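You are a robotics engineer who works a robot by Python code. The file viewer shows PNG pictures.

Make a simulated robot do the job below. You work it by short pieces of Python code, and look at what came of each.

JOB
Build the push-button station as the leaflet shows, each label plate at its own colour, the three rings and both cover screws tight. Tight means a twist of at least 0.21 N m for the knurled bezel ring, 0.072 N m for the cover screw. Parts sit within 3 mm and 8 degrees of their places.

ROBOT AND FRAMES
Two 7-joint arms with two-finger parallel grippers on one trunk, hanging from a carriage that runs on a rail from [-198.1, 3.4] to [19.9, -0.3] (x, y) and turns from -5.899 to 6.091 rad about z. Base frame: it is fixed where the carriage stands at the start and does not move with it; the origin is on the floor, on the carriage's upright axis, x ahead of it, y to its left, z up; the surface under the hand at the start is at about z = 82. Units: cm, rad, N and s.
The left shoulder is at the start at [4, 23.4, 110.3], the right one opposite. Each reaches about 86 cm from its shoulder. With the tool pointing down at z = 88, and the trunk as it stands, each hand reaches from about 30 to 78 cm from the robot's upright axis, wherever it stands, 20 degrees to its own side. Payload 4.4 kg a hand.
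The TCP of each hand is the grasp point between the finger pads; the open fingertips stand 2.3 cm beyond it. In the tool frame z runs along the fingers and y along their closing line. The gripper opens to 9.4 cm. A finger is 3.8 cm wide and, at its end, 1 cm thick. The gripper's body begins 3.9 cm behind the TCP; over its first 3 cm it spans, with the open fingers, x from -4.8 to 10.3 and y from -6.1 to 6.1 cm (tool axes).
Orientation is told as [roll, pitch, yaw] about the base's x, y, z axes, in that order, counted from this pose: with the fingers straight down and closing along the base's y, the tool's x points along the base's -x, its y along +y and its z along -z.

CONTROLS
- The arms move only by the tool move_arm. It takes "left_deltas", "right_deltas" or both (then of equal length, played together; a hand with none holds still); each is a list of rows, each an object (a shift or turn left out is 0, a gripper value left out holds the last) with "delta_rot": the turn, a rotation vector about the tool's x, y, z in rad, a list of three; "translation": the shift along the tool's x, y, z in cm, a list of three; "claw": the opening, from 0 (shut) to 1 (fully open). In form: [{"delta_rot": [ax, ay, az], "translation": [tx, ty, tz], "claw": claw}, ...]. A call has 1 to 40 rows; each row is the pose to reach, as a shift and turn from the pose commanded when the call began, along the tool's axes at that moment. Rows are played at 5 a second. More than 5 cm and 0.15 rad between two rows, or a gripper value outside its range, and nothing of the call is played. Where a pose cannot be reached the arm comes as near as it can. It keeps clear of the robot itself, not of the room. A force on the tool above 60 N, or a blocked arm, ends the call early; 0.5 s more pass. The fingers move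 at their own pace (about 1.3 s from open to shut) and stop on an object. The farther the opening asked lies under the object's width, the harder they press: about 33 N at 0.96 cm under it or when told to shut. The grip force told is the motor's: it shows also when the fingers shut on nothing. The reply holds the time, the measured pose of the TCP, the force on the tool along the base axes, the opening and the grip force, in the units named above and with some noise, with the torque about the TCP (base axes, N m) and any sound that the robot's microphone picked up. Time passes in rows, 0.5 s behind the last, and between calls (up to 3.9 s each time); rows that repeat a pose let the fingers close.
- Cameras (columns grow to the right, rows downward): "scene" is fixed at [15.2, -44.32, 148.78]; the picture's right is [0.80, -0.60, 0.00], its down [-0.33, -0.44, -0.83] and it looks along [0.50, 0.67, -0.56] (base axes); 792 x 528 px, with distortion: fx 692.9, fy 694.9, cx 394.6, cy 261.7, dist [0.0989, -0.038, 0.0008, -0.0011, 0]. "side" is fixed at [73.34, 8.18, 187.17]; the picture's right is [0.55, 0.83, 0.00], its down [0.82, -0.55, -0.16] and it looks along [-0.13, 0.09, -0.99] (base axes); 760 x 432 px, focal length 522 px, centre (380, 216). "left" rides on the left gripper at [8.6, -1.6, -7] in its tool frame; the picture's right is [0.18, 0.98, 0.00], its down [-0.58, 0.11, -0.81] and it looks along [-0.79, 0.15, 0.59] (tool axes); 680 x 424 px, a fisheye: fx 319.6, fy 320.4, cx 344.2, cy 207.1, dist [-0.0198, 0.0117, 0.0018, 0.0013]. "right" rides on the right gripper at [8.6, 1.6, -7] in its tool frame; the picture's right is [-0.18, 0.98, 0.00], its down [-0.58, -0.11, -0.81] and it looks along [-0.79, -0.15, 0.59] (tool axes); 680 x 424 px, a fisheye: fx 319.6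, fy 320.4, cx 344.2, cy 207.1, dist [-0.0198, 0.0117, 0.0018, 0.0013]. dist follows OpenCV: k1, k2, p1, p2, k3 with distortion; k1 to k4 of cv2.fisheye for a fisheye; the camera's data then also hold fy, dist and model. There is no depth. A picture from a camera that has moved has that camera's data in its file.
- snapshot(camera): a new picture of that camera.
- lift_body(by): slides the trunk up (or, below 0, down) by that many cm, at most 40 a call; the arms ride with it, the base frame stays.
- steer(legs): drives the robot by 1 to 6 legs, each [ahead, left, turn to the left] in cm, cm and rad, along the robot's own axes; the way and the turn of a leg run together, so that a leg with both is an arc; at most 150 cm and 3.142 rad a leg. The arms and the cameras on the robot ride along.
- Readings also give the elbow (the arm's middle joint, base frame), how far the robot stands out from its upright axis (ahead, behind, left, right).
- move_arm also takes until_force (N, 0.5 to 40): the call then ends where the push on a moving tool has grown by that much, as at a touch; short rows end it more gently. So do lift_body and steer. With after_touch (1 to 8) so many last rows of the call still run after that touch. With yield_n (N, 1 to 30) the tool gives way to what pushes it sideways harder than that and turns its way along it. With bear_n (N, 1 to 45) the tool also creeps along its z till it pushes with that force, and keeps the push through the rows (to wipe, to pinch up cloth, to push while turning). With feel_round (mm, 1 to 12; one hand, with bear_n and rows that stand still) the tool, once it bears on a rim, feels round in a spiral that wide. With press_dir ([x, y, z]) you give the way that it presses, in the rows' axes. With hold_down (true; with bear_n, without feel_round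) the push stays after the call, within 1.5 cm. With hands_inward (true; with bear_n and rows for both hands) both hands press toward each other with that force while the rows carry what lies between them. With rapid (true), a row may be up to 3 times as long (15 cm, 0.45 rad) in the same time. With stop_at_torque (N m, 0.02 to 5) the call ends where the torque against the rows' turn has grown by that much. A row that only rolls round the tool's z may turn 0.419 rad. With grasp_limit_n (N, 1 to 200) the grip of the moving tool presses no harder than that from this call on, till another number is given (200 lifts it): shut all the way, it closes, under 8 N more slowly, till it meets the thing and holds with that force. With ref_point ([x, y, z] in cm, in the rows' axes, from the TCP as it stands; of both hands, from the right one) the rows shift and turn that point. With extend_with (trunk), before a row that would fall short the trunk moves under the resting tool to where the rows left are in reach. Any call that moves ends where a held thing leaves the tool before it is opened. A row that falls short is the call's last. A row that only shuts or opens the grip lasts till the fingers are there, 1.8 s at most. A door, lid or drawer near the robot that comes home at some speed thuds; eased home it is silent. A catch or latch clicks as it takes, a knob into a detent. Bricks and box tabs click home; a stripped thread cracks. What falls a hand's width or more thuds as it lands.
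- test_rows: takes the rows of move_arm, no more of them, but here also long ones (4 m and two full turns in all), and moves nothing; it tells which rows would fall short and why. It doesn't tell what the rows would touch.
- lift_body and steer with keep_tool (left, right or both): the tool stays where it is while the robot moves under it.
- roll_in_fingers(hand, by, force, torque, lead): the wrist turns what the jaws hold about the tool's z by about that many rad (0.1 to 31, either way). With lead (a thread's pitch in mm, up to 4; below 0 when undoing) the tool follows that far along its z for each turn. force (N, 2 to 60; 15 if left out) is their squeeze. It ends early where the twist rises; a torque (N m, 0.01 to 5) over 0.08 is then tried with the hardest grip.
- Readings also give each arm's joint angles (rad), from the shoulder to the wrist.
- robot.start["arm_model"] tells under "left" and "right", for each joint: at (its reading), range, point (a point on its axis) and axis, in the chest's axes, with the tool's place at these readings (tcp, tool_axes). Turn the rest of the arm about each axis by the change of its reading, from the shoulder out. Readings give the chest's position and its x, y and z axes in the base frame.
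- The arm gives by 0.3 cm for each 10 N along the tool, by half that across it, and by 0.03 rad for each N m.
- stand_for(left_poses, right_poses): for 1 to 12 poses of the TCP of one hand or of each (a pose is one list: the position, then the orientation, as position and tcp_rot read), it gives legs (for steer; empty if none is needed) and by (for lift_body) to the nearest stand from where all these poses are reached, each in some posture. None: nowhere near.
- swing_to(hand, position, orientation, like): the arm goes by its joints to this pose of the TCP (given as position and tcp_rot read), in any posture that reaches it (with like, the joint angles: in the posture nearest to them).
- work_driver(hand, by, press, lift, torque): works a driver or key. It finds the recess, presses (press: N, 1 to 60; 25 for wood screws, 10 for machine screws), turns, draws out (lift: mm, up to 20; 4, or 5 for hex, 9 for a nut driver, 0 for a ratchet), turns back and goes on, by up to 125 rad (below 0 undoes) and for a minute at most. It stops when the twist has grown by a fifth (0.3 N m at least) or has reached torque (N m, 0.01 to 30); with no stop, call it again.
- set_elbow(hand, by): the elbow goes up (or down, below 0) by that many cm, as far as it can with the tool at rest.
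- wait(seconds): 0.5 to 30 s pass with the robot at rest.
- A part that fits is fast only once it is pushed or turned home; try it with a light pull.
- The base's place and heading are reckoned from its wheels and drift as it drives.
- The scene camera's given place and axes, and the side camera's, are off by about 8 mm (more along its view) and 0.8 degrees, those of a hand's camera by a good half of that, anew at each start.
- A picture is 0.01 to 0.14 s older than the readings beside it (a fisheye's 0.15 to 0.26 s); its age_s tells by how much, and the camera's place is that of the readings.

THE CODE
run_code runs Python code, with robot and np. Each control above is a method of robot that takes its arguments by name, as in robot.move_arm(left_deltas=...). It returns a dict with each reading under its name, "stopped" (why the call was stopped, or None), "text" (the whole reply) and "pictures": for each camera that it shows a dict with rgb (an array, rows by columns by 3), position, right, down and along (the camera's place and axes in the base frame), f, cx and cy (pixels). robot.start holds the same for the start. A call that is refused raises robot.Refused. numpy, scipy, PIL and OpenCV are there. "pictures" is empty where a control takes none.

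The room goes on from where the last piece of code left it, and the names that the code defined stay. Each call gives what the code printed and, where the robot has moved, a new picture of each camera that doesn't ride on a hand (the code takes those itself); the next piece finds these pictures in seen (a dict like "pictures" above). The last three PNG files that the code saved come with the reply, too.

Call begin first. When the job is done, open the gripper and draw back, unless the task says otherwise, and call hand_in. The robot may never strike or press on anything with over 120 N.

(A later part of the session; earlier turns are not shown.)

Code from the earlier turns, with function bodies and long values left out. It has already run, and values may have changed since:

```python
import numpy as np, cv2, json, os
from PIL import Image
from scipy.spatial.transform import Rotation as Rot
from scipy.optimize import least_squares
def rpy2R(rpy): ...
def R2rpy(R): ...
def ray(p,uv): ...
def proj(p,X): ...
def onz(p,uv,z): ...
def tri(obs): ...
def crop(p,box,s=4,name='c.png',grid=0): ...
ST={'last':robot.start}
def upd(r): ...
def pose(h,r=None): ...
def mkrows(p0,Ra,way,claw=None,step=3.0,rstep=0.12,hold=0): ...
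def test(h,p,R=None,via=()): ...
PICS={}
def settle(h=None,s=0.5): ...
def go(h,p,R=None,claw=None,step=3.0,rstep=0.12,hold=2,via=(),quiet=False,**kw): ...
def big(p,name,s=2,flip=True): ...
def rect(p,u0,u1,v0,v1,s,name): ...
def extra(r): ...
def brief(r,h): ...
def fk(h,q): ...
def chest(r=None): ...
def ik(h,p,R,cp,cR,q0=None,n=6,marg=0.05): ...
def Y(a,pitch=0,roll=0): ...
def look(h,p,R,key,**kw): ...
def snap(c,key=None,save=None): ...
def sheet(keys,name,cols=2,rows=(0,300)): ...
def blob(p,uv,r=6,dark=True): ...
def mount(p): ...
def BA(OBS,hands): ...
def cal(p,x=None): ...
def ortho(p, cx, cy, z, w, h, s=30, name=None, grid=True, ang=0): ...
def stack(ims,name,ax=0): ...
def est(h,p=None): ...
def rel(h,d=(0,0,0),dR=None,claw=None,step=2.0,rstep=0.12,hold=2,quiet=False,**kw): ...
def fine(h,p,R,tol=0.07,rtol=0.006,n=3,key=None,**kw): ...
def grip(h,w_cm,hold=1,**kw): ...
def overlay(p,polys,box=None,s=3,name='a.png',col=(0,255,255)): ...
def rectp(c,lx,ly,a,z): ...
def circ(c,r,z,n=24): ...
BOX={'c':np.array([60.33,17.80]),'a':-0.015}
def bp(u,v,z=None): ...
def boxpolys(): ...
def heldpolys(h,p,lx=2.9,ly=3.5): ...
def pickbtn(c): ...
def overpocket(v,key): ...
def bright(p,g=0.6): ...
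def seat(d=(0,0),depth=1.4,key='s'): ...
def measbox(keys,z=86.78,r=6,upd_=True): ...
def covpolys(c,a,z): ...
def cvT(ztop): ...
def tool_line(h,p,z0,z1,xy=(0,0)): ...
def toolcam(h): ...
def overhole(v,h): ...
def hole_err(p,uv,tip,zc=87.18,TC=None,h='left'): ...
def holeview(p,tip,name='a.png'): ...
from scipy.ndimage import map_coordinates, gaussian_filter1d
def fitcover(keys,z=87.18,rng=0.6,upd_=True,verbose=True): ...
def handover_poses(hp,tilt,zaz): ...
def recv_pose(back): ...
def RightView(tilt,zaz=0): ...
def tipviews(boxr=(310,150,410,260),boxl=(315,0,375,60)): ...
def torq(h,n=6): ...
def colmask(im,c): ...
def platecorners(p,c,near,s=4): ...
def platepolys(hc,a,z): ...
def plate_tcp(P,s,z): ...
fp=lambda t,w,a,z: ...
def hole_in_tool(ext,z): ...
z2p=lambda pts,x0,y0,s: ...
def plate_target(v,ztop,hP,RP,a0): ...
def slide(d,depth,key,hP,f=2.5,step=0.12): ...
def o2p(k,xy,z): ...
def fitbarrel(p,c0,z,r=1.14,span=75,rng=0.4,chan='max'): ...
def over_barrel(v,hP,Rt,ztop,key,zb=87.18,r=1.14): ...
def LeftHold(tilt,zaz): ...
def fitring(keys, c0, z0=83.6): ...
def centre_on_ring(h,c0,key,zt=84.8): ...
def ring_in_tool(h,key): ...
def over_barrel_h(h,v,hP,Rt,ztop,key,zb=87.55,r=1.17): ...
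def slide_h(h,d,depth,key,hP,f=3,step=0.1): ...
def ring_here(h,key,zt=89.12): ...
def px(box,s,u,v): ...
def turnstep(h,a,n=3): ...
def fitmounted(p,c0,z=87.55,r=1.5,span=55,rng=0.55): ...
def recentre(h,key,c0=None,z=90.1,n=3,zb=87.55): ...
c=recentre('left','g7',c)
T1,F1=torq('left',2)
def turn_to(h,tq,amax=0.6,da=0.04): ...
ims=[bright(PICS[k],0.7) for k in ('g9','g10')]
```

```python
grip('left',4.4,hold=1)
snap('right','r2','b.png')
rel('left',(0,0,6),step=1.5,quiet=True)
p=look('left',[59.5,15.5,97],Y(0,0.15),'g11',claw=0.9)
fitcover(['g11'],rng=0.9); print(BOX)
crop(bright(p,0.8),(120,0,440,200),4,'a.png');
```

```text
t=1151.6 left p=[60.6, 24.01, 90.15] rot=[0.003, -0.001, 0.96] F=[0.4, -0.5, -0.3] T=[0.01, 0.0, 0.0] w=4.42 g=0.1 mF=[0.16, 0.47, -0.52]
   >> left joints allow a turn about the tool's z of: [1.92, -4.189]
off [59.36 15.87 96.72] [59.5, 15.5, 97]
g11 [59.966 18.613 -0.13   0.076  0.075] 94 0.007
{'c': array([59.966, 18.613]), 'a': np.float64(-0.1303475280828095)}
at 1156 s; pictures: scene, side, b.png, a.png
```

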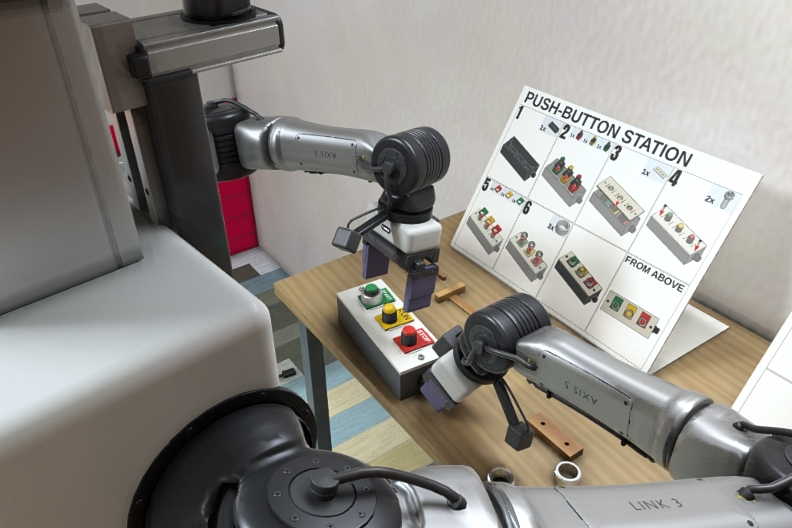

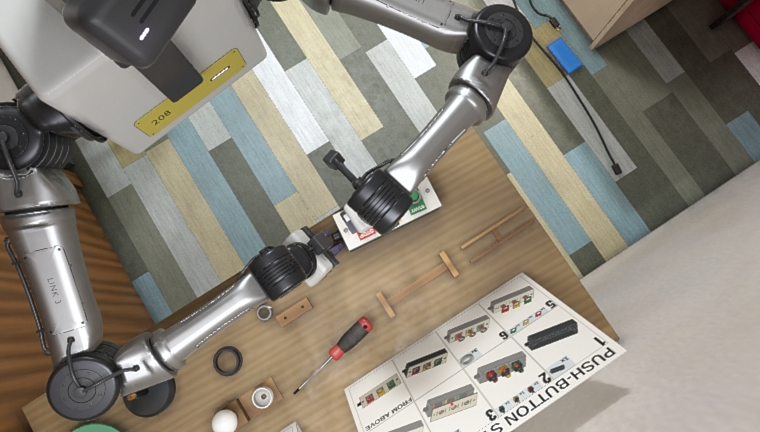

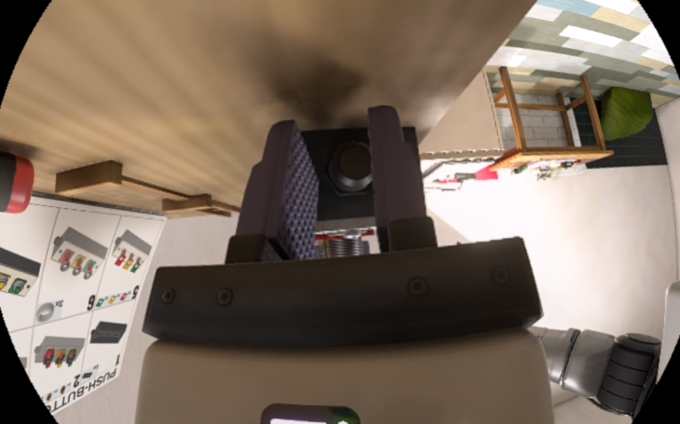

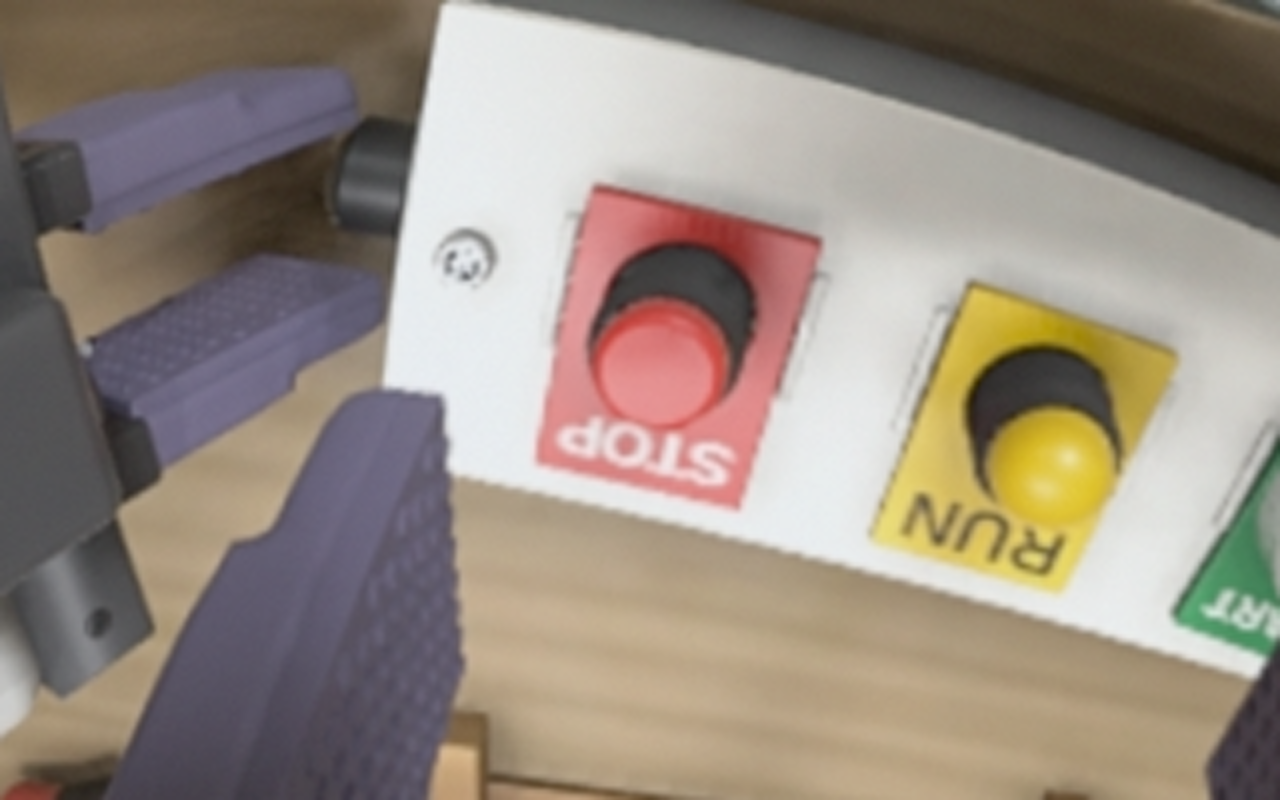

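```python
grip('right',3.4,hold=1)
rel('right',(-0.3,0.9,0),step=0.2,until_force=2)
grip('right',2.7,hold=1)
p=snap('left','g12'); fitcover(['g12'])
crop(bright(p,0.8),(120,0,440,200),4,'a.png'); snap('right','r3','b.png');
```

```text
t=1156.7 right p=[59.2, 4.62, 85.84] rot=[-0.003, -0.549, 1.72] F=[-0.6, 0.1, 0.0] T=[0.0, 0.0, -0.04] w=3.36 g=0.0 mF=[0.2, -0.05, 0.18]
   >> right joints allow a turn about the tool's z of: [0.0, -6.109]
t=1158.5 right p=[58.99, 5.34, 85.8] rot=[-0.003, -0.549, 1.72] F=[0.1, -0.7, 0.1] T=[0.01, -0.04, 0.01] w=3.36 g=0.1
   >> right joints allow a turn about the tool's z of: [0.0, -6.109] | stopped in row 6 (right hand): the force on the tool changed by as much as was asked; the commanded pose now lies on the row's line, as far along as the tool got
t=1159.2 right p=[58.99, 5.34, 85.8] rot=[-0.003, -0.549, 1.72] F=[0.6, 0.1, 0.4] T=[-0.03, 0.02, 0.0] w=2.68 g=0.1 mF=[0.12, -0.04, -0.18]
   >> right joints allow a turn about the tool's z of: [0.0, -6.109]
g12 [59.968 18.852 -0.128  0.073  0.072] 95 0.009
at 1159 s; pictures: scene, side, a.png, b.png
```

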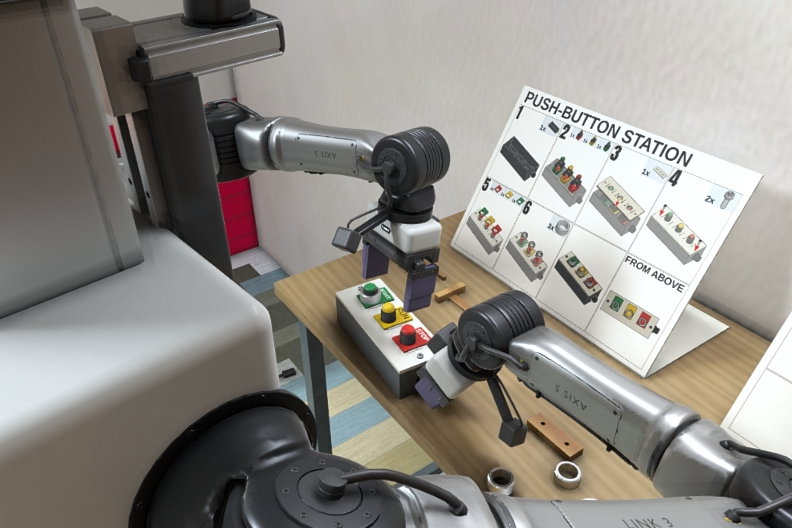

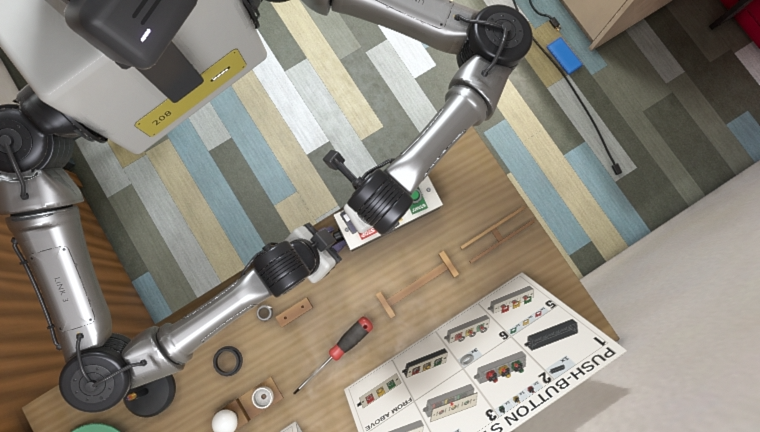

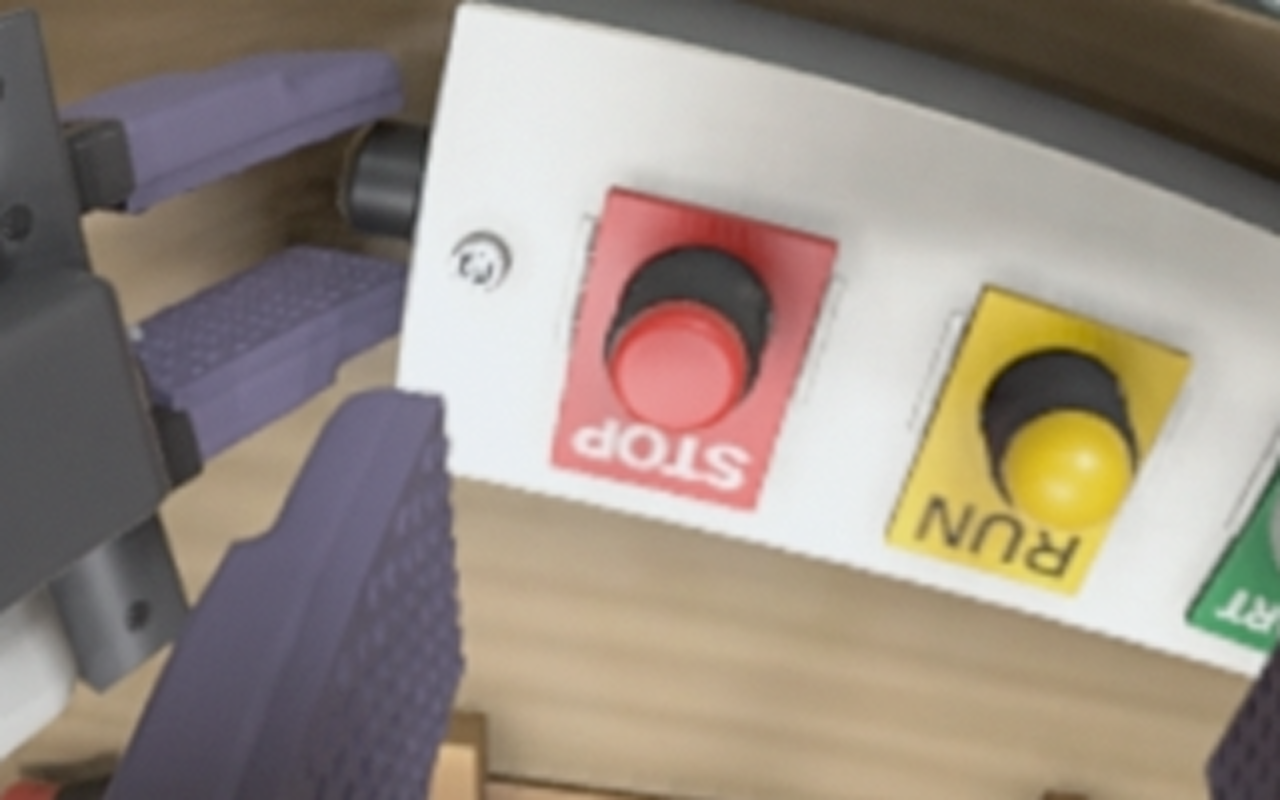

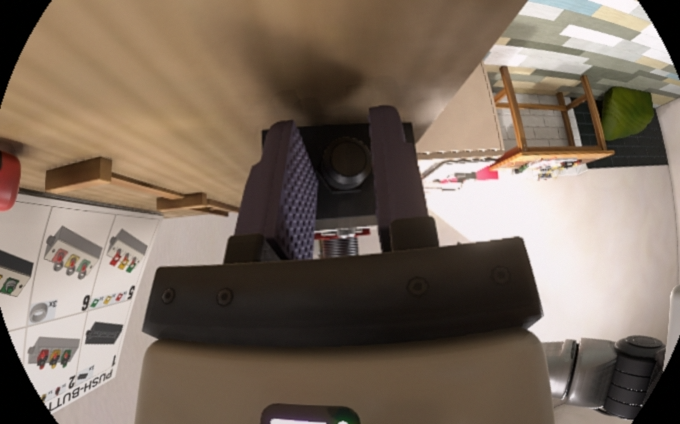

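```python
rel('right',(0.3,0,0),step=0.15,hold=2)
g=bp(0,5.6); Rt=Y(1.0)
go('left',[g[0],g[1],94],Rt,claw=0.48,quiet=True)
go('left',[g[0],g[1]-0.15,90.15],Rt,step=0.8,until_force=3)
c=recentre('left','g13',g)
grip('left',0,hold=2,grasp_limit_n=200)
T1,F1=torq('left',2); print('gripped',T1,F1)
snap('left','g8')
turn_to('left',0.30,amax=0.4,da=0.0125)
snap('left','g9')
ims=[bright(PICS[k],0.7) for k in ('g8','g9')]
Image.fromarray(np.concatenate([crop(q_,(285,95,395,205),6,None) for q_ in ims],1)).save('a.png')
```

```text
t=1160.1 right p=[59.09, 5.42, 85.97] rot=[-0.003, -0.549, 1.72] F=[-0.1, 0.3, 0.3] T=[0.02, 0.01, -0.01] w=2.68 g=0.0 mF=[-0.05, 0.19, 0.48]
   >> right joints allow a turn about the tool's z of: [0.0, -6.109]
t=1164.5 left p=[60.84, 24.42, 89.99] rot=[-0.001, 0.004, 1.002] F=[-0.3, 0.7, 0.3] T=[0.01, 0.03, 0.01] w=4.52 g=0.0 mF=[-0.05, 0.02, 0.1]
   >> left joints allow a turn about the tool's z of: [1.92, -4.189]
mounted ring [60.629 24.324] 31 0.011
d [-0.253 -0.071  0.072]
mounted ring [60.738 24.38 ] 31 0.01
d [ 0.058  0.113 -0.089]
mounted ring [60.713 24.375] 31 0.011
d [ 0.068 -0.042  0.061]
mounted ring [60.672 24.372] 31 0.01
d [ 0.005  0.048 -0.127]
t=1168.9 left p=[60.66, 24.39, 90.24] rot=[-0.001, 0.004, 1.002] F=[-0.1, 0.2, 0.5] T=[0.01, -0.03, 0.02] w=2.91 g=33.2 mF=[-0.19, 0.24, 0.03]
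   >> left joints allow a turn about the tool's z of: [1.92, -4.014]
gripped [-0.02  0.    0.04] [-0.55 -0.05  0.48]
t=1171.5 left p=[60.69, 24.4, 90.22] rot=[-0.002, 0.002, 0.97] F=[0.5, 0.4, 0.5] T=[-0.01, 0.01, -0.01] w=2.91 g=33.4
   >> left joints allow a turn about the tool's z of: [1.92, -4.189] | stopped in row 4 (left hand): the torque grew by the amount asked; the commanded pose is now the measured one
stopped: stopped in row 4 (left hand): the torque grew by the amount asked; the commanded pose is now the measured one turned 0.03200000000000003
T [-0.015 -0.02   0.003] F [ 0.005 -0.17   0.04 ] other [-0.21, -0.13, 0.34]
at 1174 s; pictures: scene, side, a.png
```

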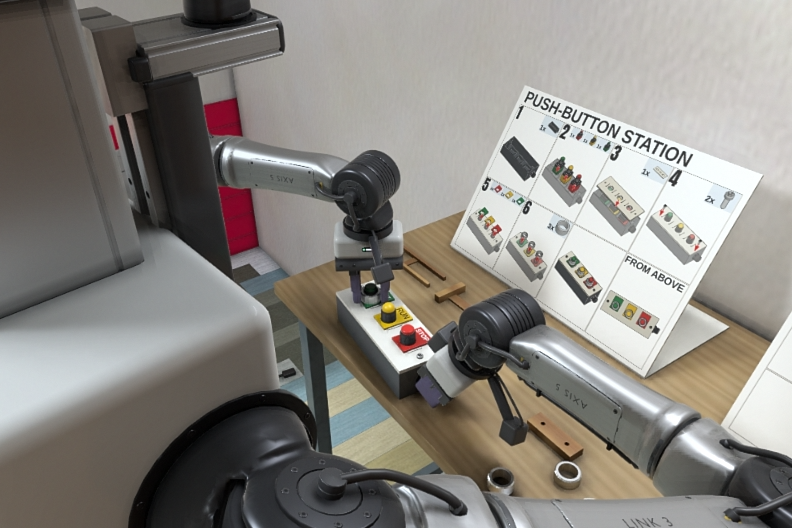

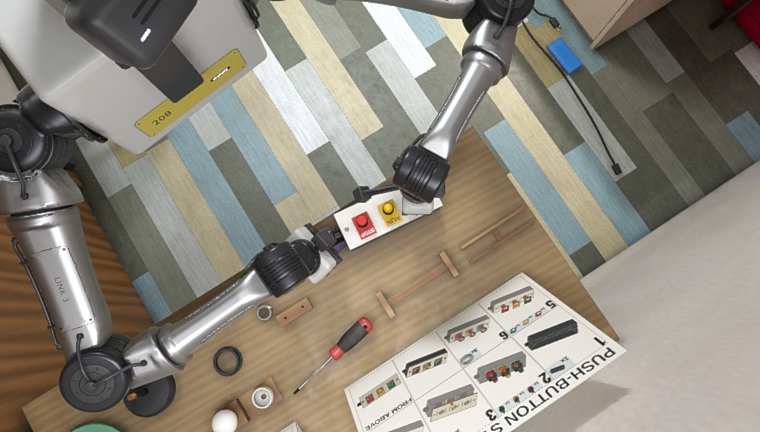

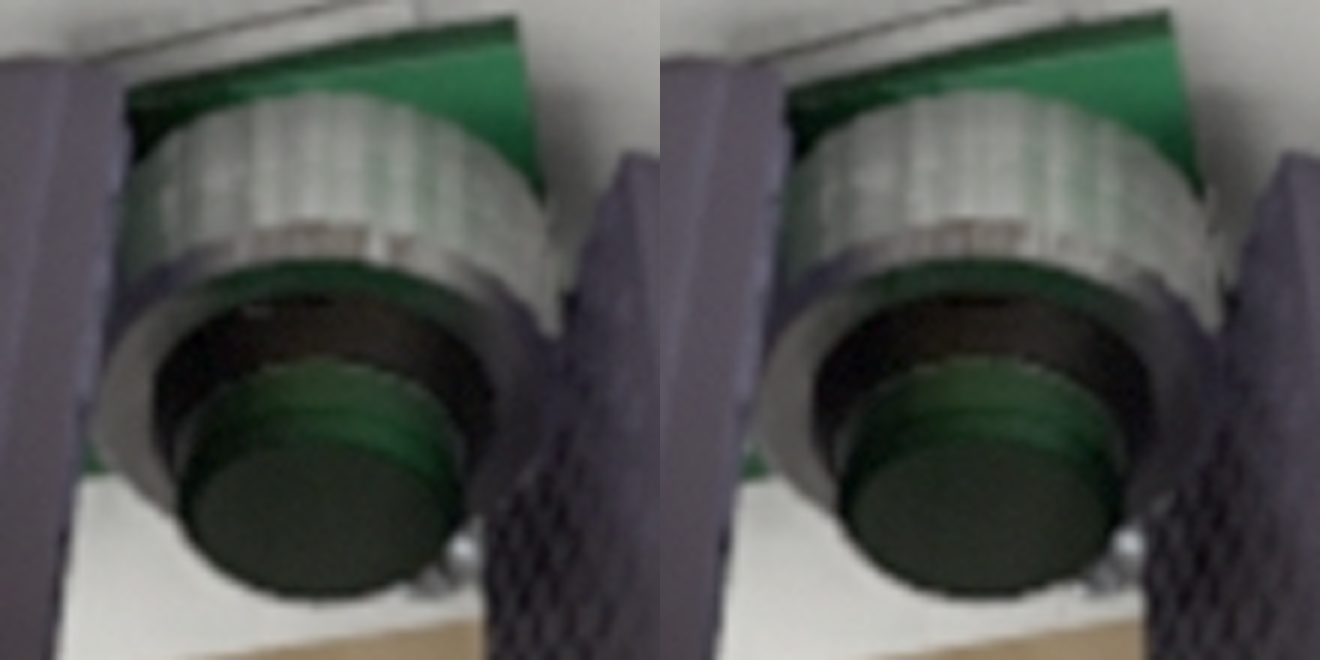

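```python
grip('left',4.6,hold=1)
rel('left',(0,0,8),step=1.5,quiet=True)
grip('right',3.6,hold=1)
rel('right',(0,-2.0,1.5),step=0.7,quiet=True)
rel('right',(0,-2,12),step=2.5,quiet=True)
go('right',[57,-5,103],Y(-4.0),rstep=0.14)
go('right',[57,-7,103],Y(-2.2),rstep=0.14)
go('right',[57,-8,103],Y(0),rstep=0.14)
p=look('left',[61,17.5,100],Y(0,0.05),'g14',claw=1.0)
fitcover(['g14']); print(BOX)
Image.fromarray(p['rgb']).save('b.png')
ortho(p,64,18,82.03,40,30,25,'a.png');
```

```text
t=1174.5 left p=[60.69, 24.4, 90.22] rot=[-0.002, 0.002, 0.97] F=[0.1, 0.6, 0.1] T=[0.01, -0.01, 0.02] w=4.61 g=0.0 mF=[0.11, 0.1, -0.1]
   >> left joints allow a turn about the tool's z of: [1.92, -4.189]
t=1177.2 right p=[59.04, 5.42, 85.96] rot=[-0.003, -0.549, 1.72] F=[-0.4, 0.0, -0.1] T=[0.03, -0.01, -0.04] w=3.56 g=0.0 mF=[-0.14, -0.12, 0.28]
   >> right joints allow a turn about the tool's z of: [0.0, -6.109]
t=1181.9 right p=[56.86, -5.12, 102.96] rot=[0.002, 0.002, 2.284] F=[-0.4, -1.3, -0.6] T=[-0.01, -0.02, 0.04] w=3.56 g=0.1 mF=[-0.42, 0.05, 0.1]
   >> right joints allow a turn about the tool's z of: [0.349, -5.585]
t=1185.0 right p=[57.13, -6.97, 102.87] rot=[0.0, 0.001, -2.195] F=[-0.3, 0.5, 0.4] T=[-0.03, -0.03, 0.01] w=3.56 g=0.1 mF=[-0.36, 0.09, 0.14]
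   >> right joints allow a turn about the tool's z of: [2.269, -3.665]
t=1188.7 right p=[56.87, -7.88, 103.03] rot=[0.002, 0.003, -0.003] F=[-0.4, 0.9, -0.4] T=[0.0, 0.02, 0.01] w=3.56 g=0.0 mF=[-0.2, -0.09, -0.03]
   >> right joints allow a turn about the tool's z of: [4.363, -1.571]
g14 [60.069 18.831 -0.126  0.058  0.06 ] 81 0.007
{'c': array([60.069, 18.831]), 'a': np.float64(-0.12611537412952353)}
at 1192 s; pictures: scene, side, b.png, a.png
```

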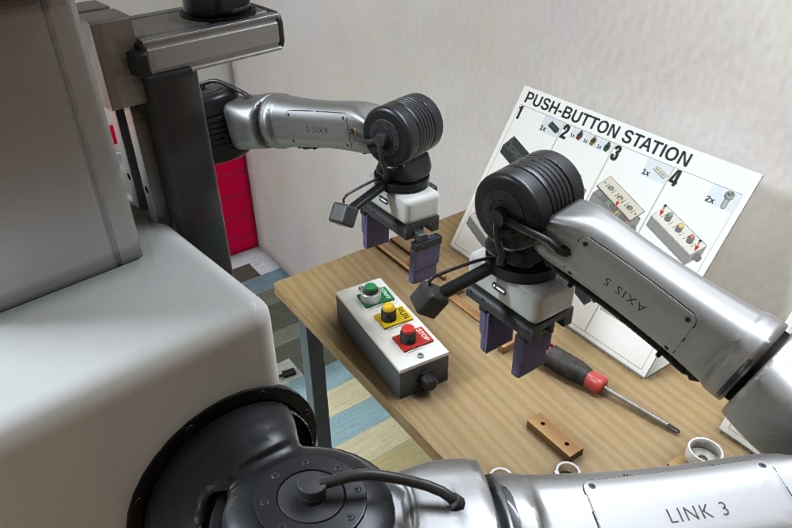

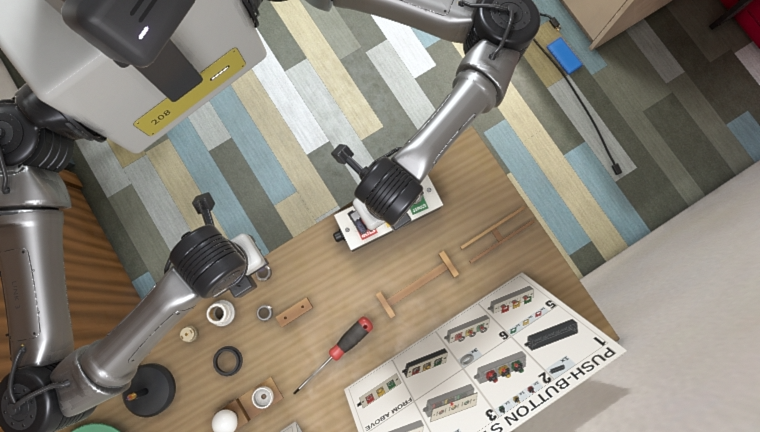

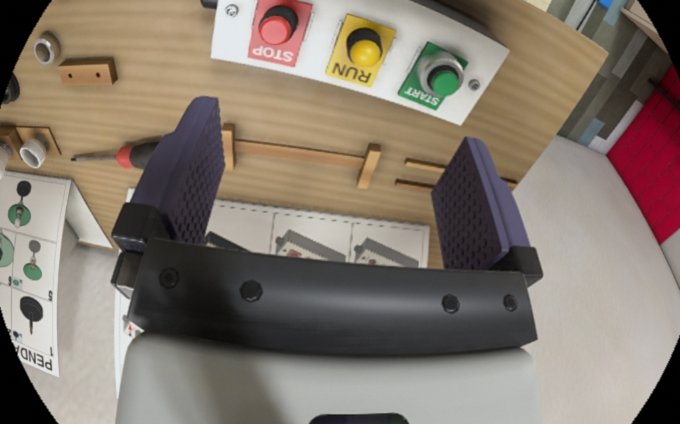

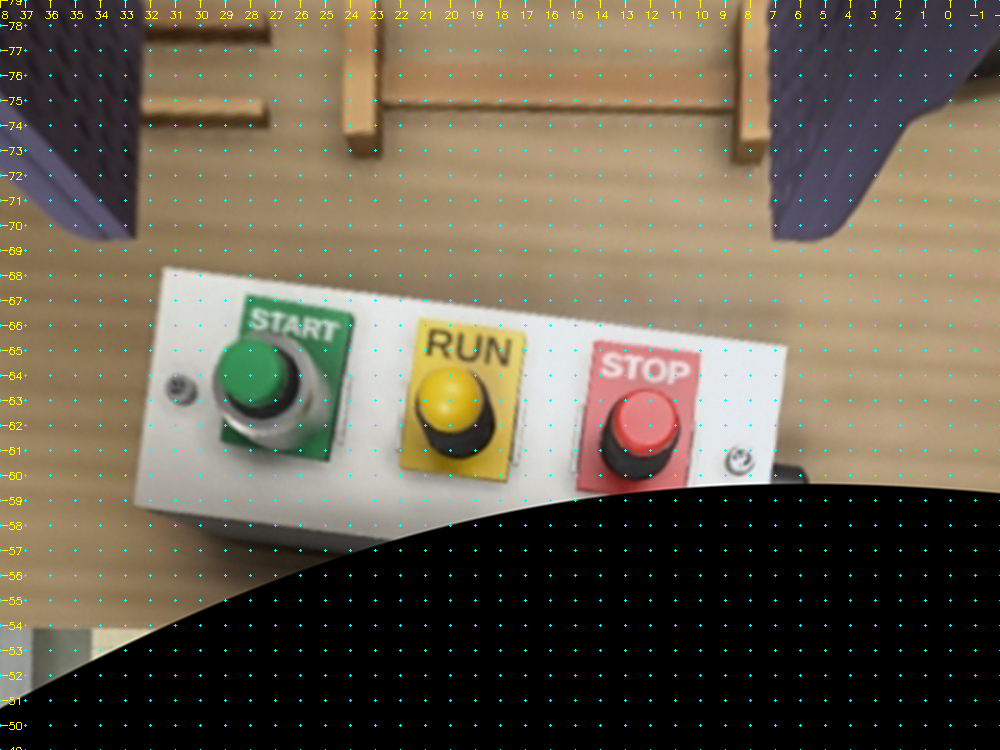

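```python
a=BOX['a']
go('left',[60.5,27,102],Y(2.2),rstep=0.14,claw=1.0)
go('left',bp(0,11,101),Y(4.55),rstep=0.14)
RH=LeftHold(0.65,a); PH=bp(0,9.2,86.8); zH=RH[:,2]; print(RH.round(2),PH)
test('left',PH,RH,via=[(PH-7*zH,RH)])
p=look('left',PH-7*zH,RH,'h1')
Image.fromarray(bright(p,0.8)['rgb']).save('b.png')
c4=[bp(u,v,87.18) for u,v in((3.8,10),(-3.8,10),(-3.8,-10),(3.8,-10),(3.8,10))]
overlay(bright(p,0.8),[c4,[bp(3.8,10,82.03),bp(-3.8,10,82.03)]],(170,0,520,260),3);
```

```text
t=1195.3 left p=[60.44, 26.98, 102.17] rot=[-0.002, 0.005, 2.2] F=[-0.7, -0.1, -0.8] T=[-0.01, 0.0, 0.0] w=9.4 g=0.1 mF=[0.08, 0.18, 0.13]
   >> left joints allow a turn about the tool's z of: [3.142, -2.793]
t=1199.2 left p=[61.62, 29.87, 100.83] rot=[0.001, 0.003, -1.732] F=[-0.4, -0.3, -0.4] T=[0.01, -0.01, 0.01] w=9.4 g=0.0 mF=[0.22, -0.16, -0.29]
   >> left joints allow a turn about the tool's z of: [5.236, -0.524]
[[ 0.1   0.99 -0.08]
 [ 0.79 -0.13 -0.6 ]
 [-0.61 -0.   -0.8 ]] [61.226 27.958 86.8  ]
every row is in reach
at 1201 s; pictures: scene, side, b.png, a.png
```

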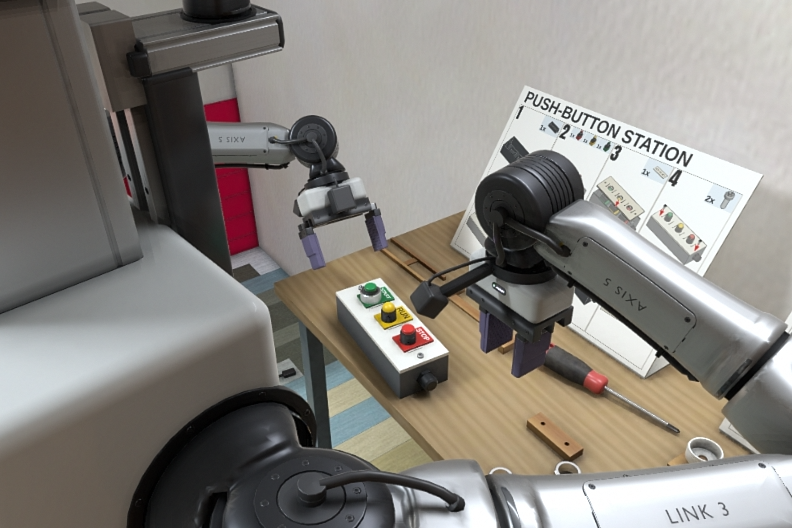

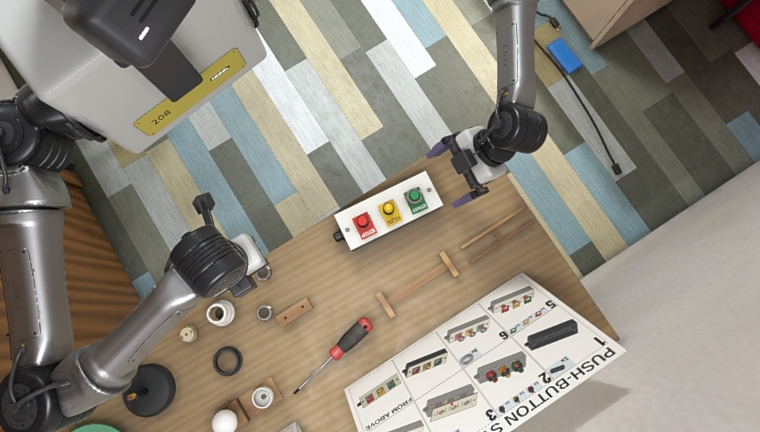

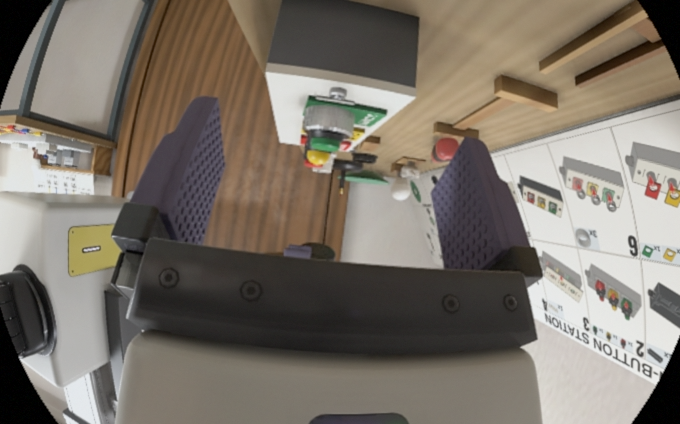

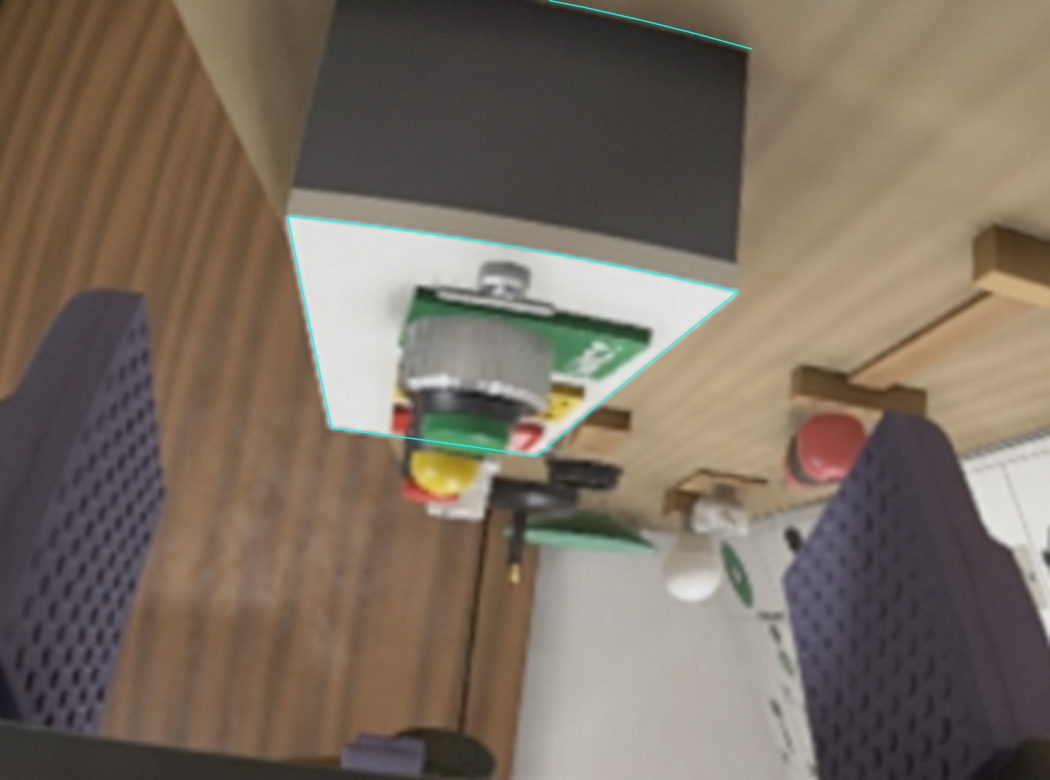

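```python
PH=bp(0,9.2,86.6)
go('left',PH,RH,step=0.7,until_force=3)
p=snap('left','h2'); t,R=est('left',p); print(t,PH)
overlay(bright(p,0.8),[c4,[bp(3.8,10,82.03),bp(-3.8,10,82.03)]],None,2);
```

```text
t=1204.9 left p=[61.15, 27.88, 86.52] rot=[0.0, -0.651, -1.696] F=[0.6, -0.8, -0.8] T=[0.02, -0.01, -0.02] w=9.4 g=0.1 mF=[-0.73, -0.22, -0.77]
   >> left joints allow a turn about the tool's z of: [5.061, -1.047]
[61.185 27.877 86.534] [61.226 27.958 86.6  ]
at 1205 s; pictures: scene, side, a.png
```

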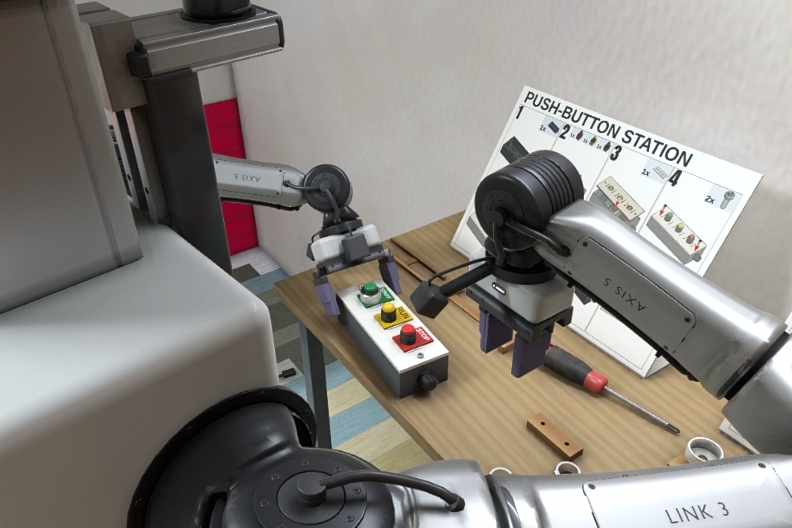

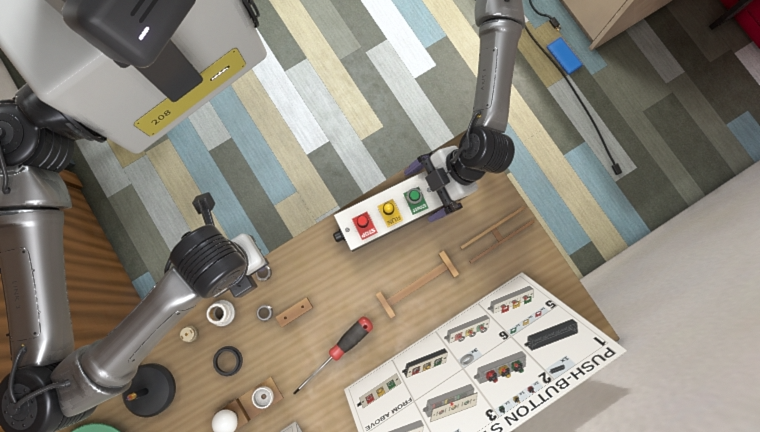

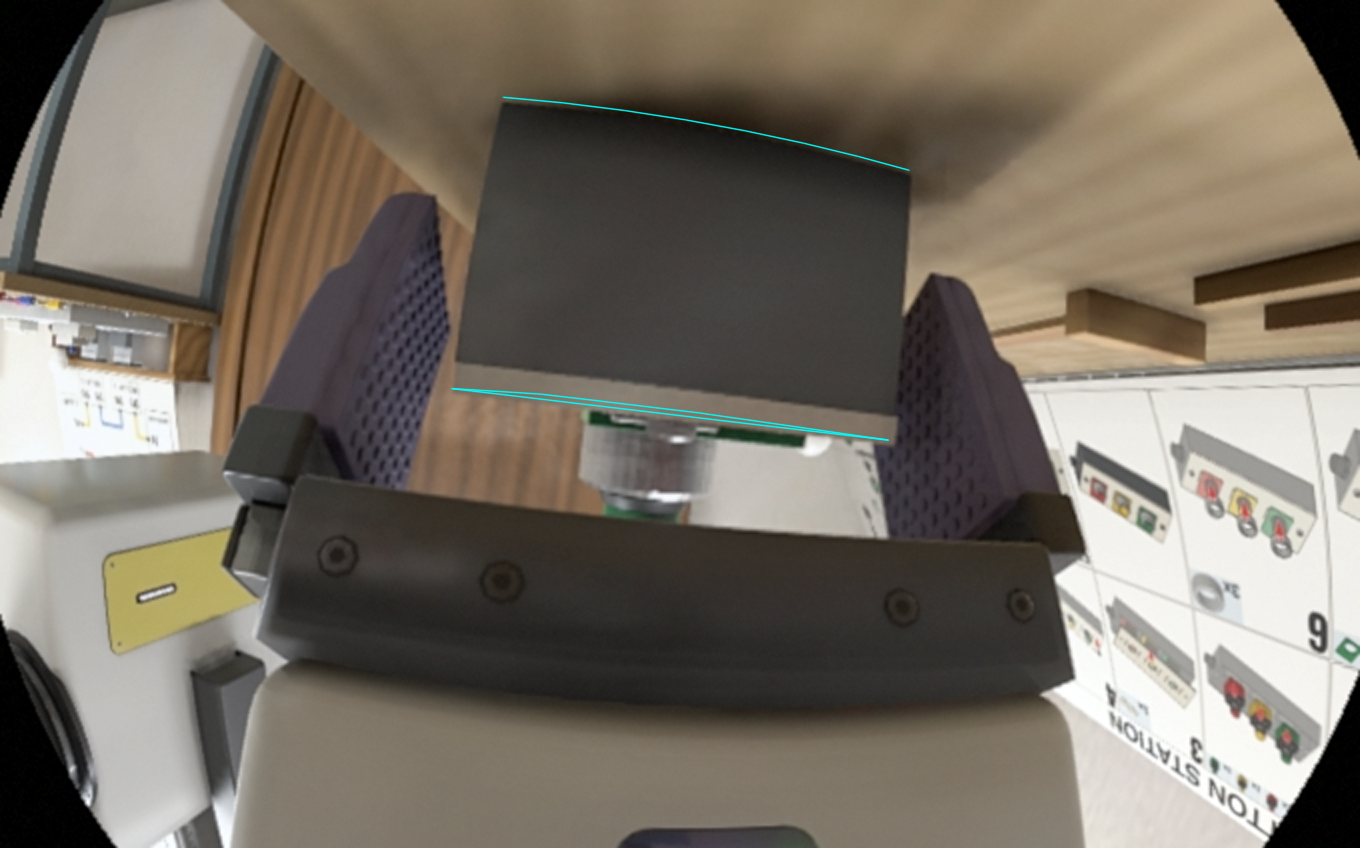

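```python
grip('left',0,hold=2,grasp_limit_n=200)
t,R=est('left')
a0=BOX['a']; c0=BOX['c'].copy(); da=-0.0-a0; cN=np.array([60.5,18.2])
Rz=Rot.from_euler('z',da).as_matrix()
tN=np.r_[cN,0]+Rz@(t-np.r_[c0,0])
print(t,tN)
rel('left',tN-t,Rz,step=0.25,rstep=0.02,hold=3)
BOX['c']=cN; BOX['a']=0.0
print(torq('left',3))
p=look('right',[59,12,100],Y(0,0.12),'h3',claw=1.0)
fitcover(['h3']); print(BOX)
Image.fromarray(p['rgb']).save('b.png')
ortho(p,*BOX['c'],87.55,22,10,50,'a.png',ang=BOX['a']);
```

```text
t=1208.1 left p=[61.14, 27.88, 86.52] rot=[0.0, -0.651, -1.696] F=[-0.1, 0.0, 0.5] T=[-0.02, -0.01, -0.01] w=7.6 g=32.8 mF=[-0.34, 0.01, 0.11]
   >> left joints allow a turn about the tool's z of: [5.061, -1.047]
[61.173 27.877 86.539] [60.457 27.313 86.539]
t=1210.2 left p=[60.4, 27.31, 86.62] rot=[0.001, -0.648, -1.576] F=[0.1, 1.4, 2.1] T=[0.56, 0.29, -0.08] w=7.6 g=32.6 mF=[0.22, 0.89, 0.87]
   >> left joints allow a turn about the tool's z of: [5.061, -0.873]
(array([-0.073,  0.157, -0.02 ]), array([-0.08 , -0.193,  0.847]))
off [59.18 11.64 99.94] [59, 12, 100]
h3 [60.407 18.156 -0.002  0.07   0.055] 91 0.009
{'c': array([60.407, 18.156]), 'a': np.float64(-0.0015614831961379414)}
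at 1215 s; pictures: scene, side, b.png, a.png
```

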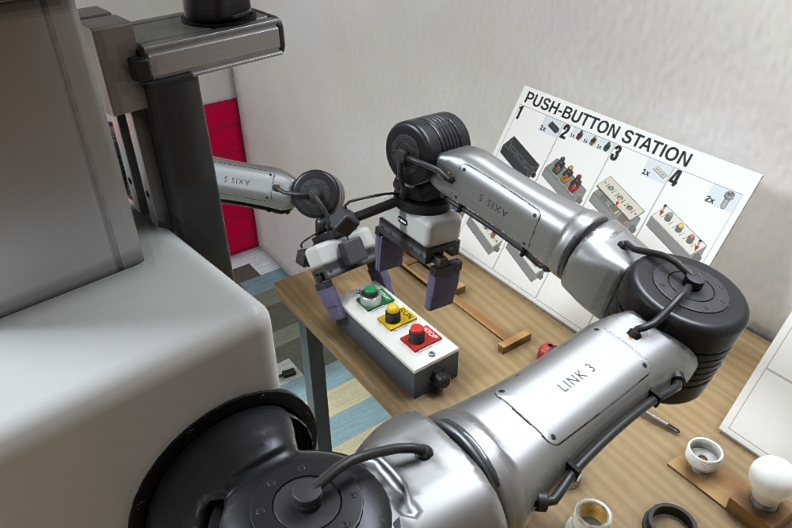

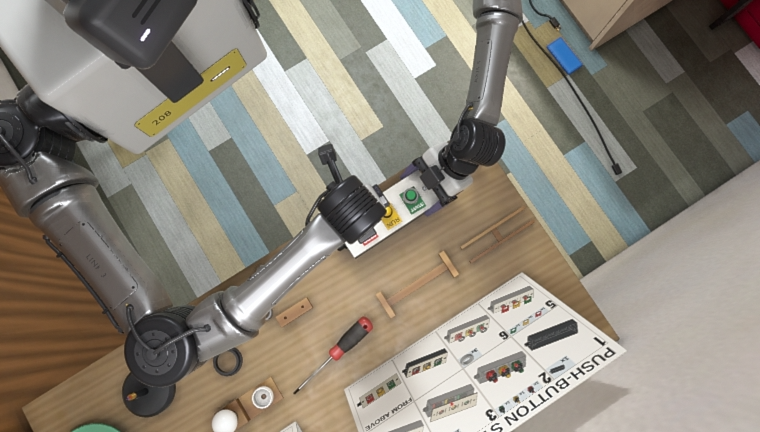

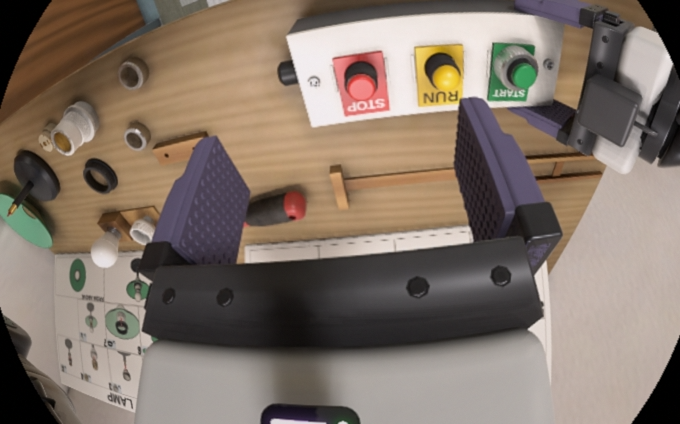

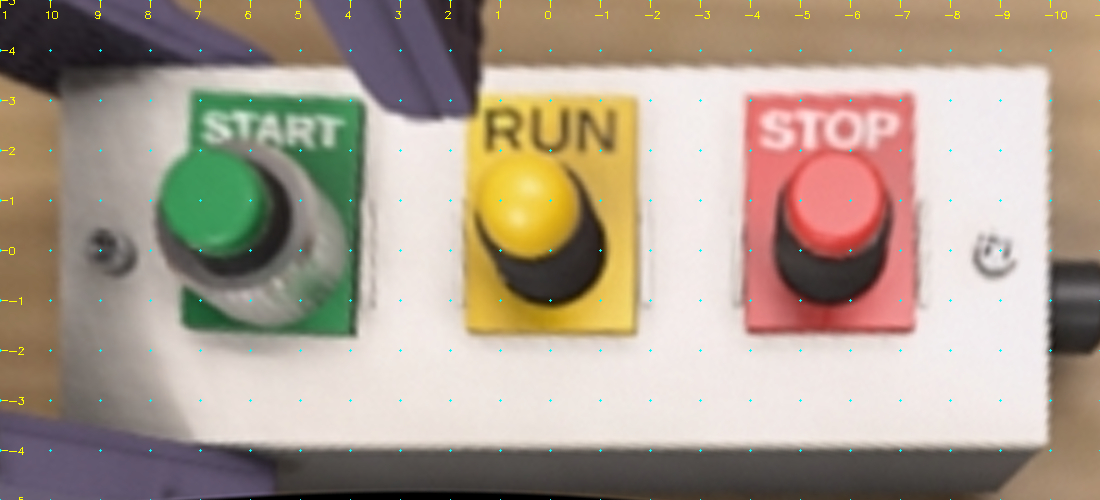

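```python
RB=np.array([56.25,-8.77]); RC=np.array([63.2,-12.55])
go('right',[RB[0],RB[1],97],Y(0),claw=0.47,quiet=True)
p=look('right',[RB[0],RB[1],89],Y(0),'b1')
x=fitring(['b1'],RB)
Image.fromarray(p['rgb']).save('b.png')
overlay(p,[circ(x,x[3],x[2])],(270,60,410,200),5);
```

```text
[56.207 -8.723 83.619  1.103] 36 0.006
at 1219 s; pictures: scene, side, b.png, a.png
```

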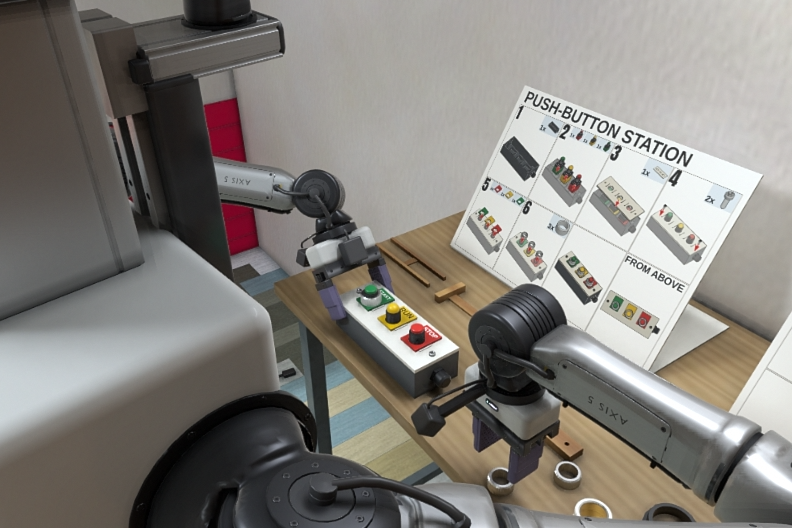

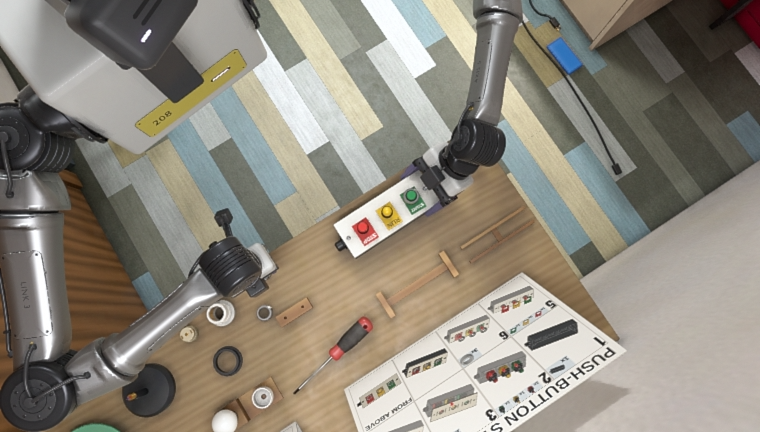

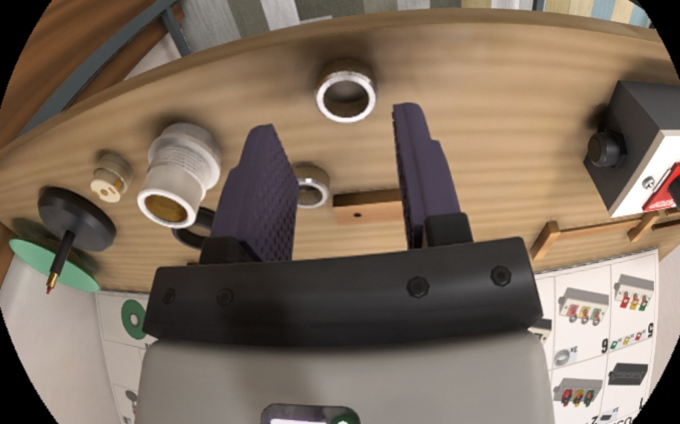

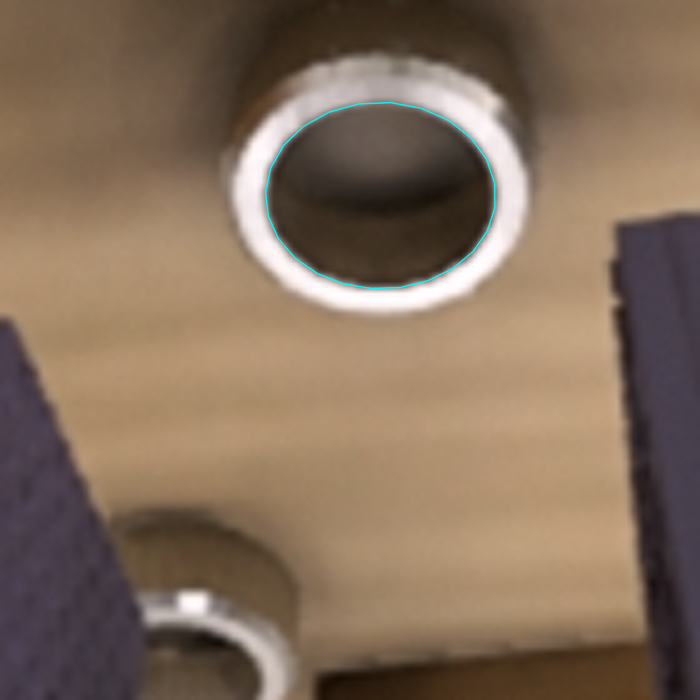

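```python
go('right',[x[0],x[1],87],Y(0),quiet=True,step=1)
fine('right',[x[0],x[1],86.9],Y(0),n=1,tol=0.15)
centre_on_ring('right',x,'b2')
grip('right',0,grasp_limit_n=15,hold=2)
hR=ring_in_tool('right','b3')
print(est('right',PICS['b3']))
```

```text
fine 1 err [-0.115 -0.147 -0.096] [ 0.001 -0.001  0.005]
[56.214 -8.716 83.651  1.097] 36 0.004
off [-0.143  0.071] z 84.5852130420472
[56.257 -8.691 83.614  1.097] 36 0.003
off [-0.034  0.116] z 84.78338734846284
[56.331 -8.734 83.618  1.104] 36 0.003
off [ 0.037 -0.041] z 84.82610814454686
t=1226.2 right p=[56.36, -8.75, 84.83] rot=[0.0, 0.002, -0.006] F=[0.2, 0.2, 0.3] T=[0.0, -0.03, 0.03] w=2.99 g=13.0 mF=[0.09, -0.03, 0.07]
   >> right joints allow a turn about the tool's z of: [4.712, -1.571]
[56.277 -8.708 83.677  1.098] 33 0.006
ring top in tool [-0.034 -0.016  1.206]
(array([56.321, -8.708, 84.806]), array([[-1.   ,  0.006, -0.001],
       [ 0.006,  1.   , -0.   ],
       [ 0.001, -0.   , -1.   ]]))
at 1226 s; pictures: scene, side, a.png
```

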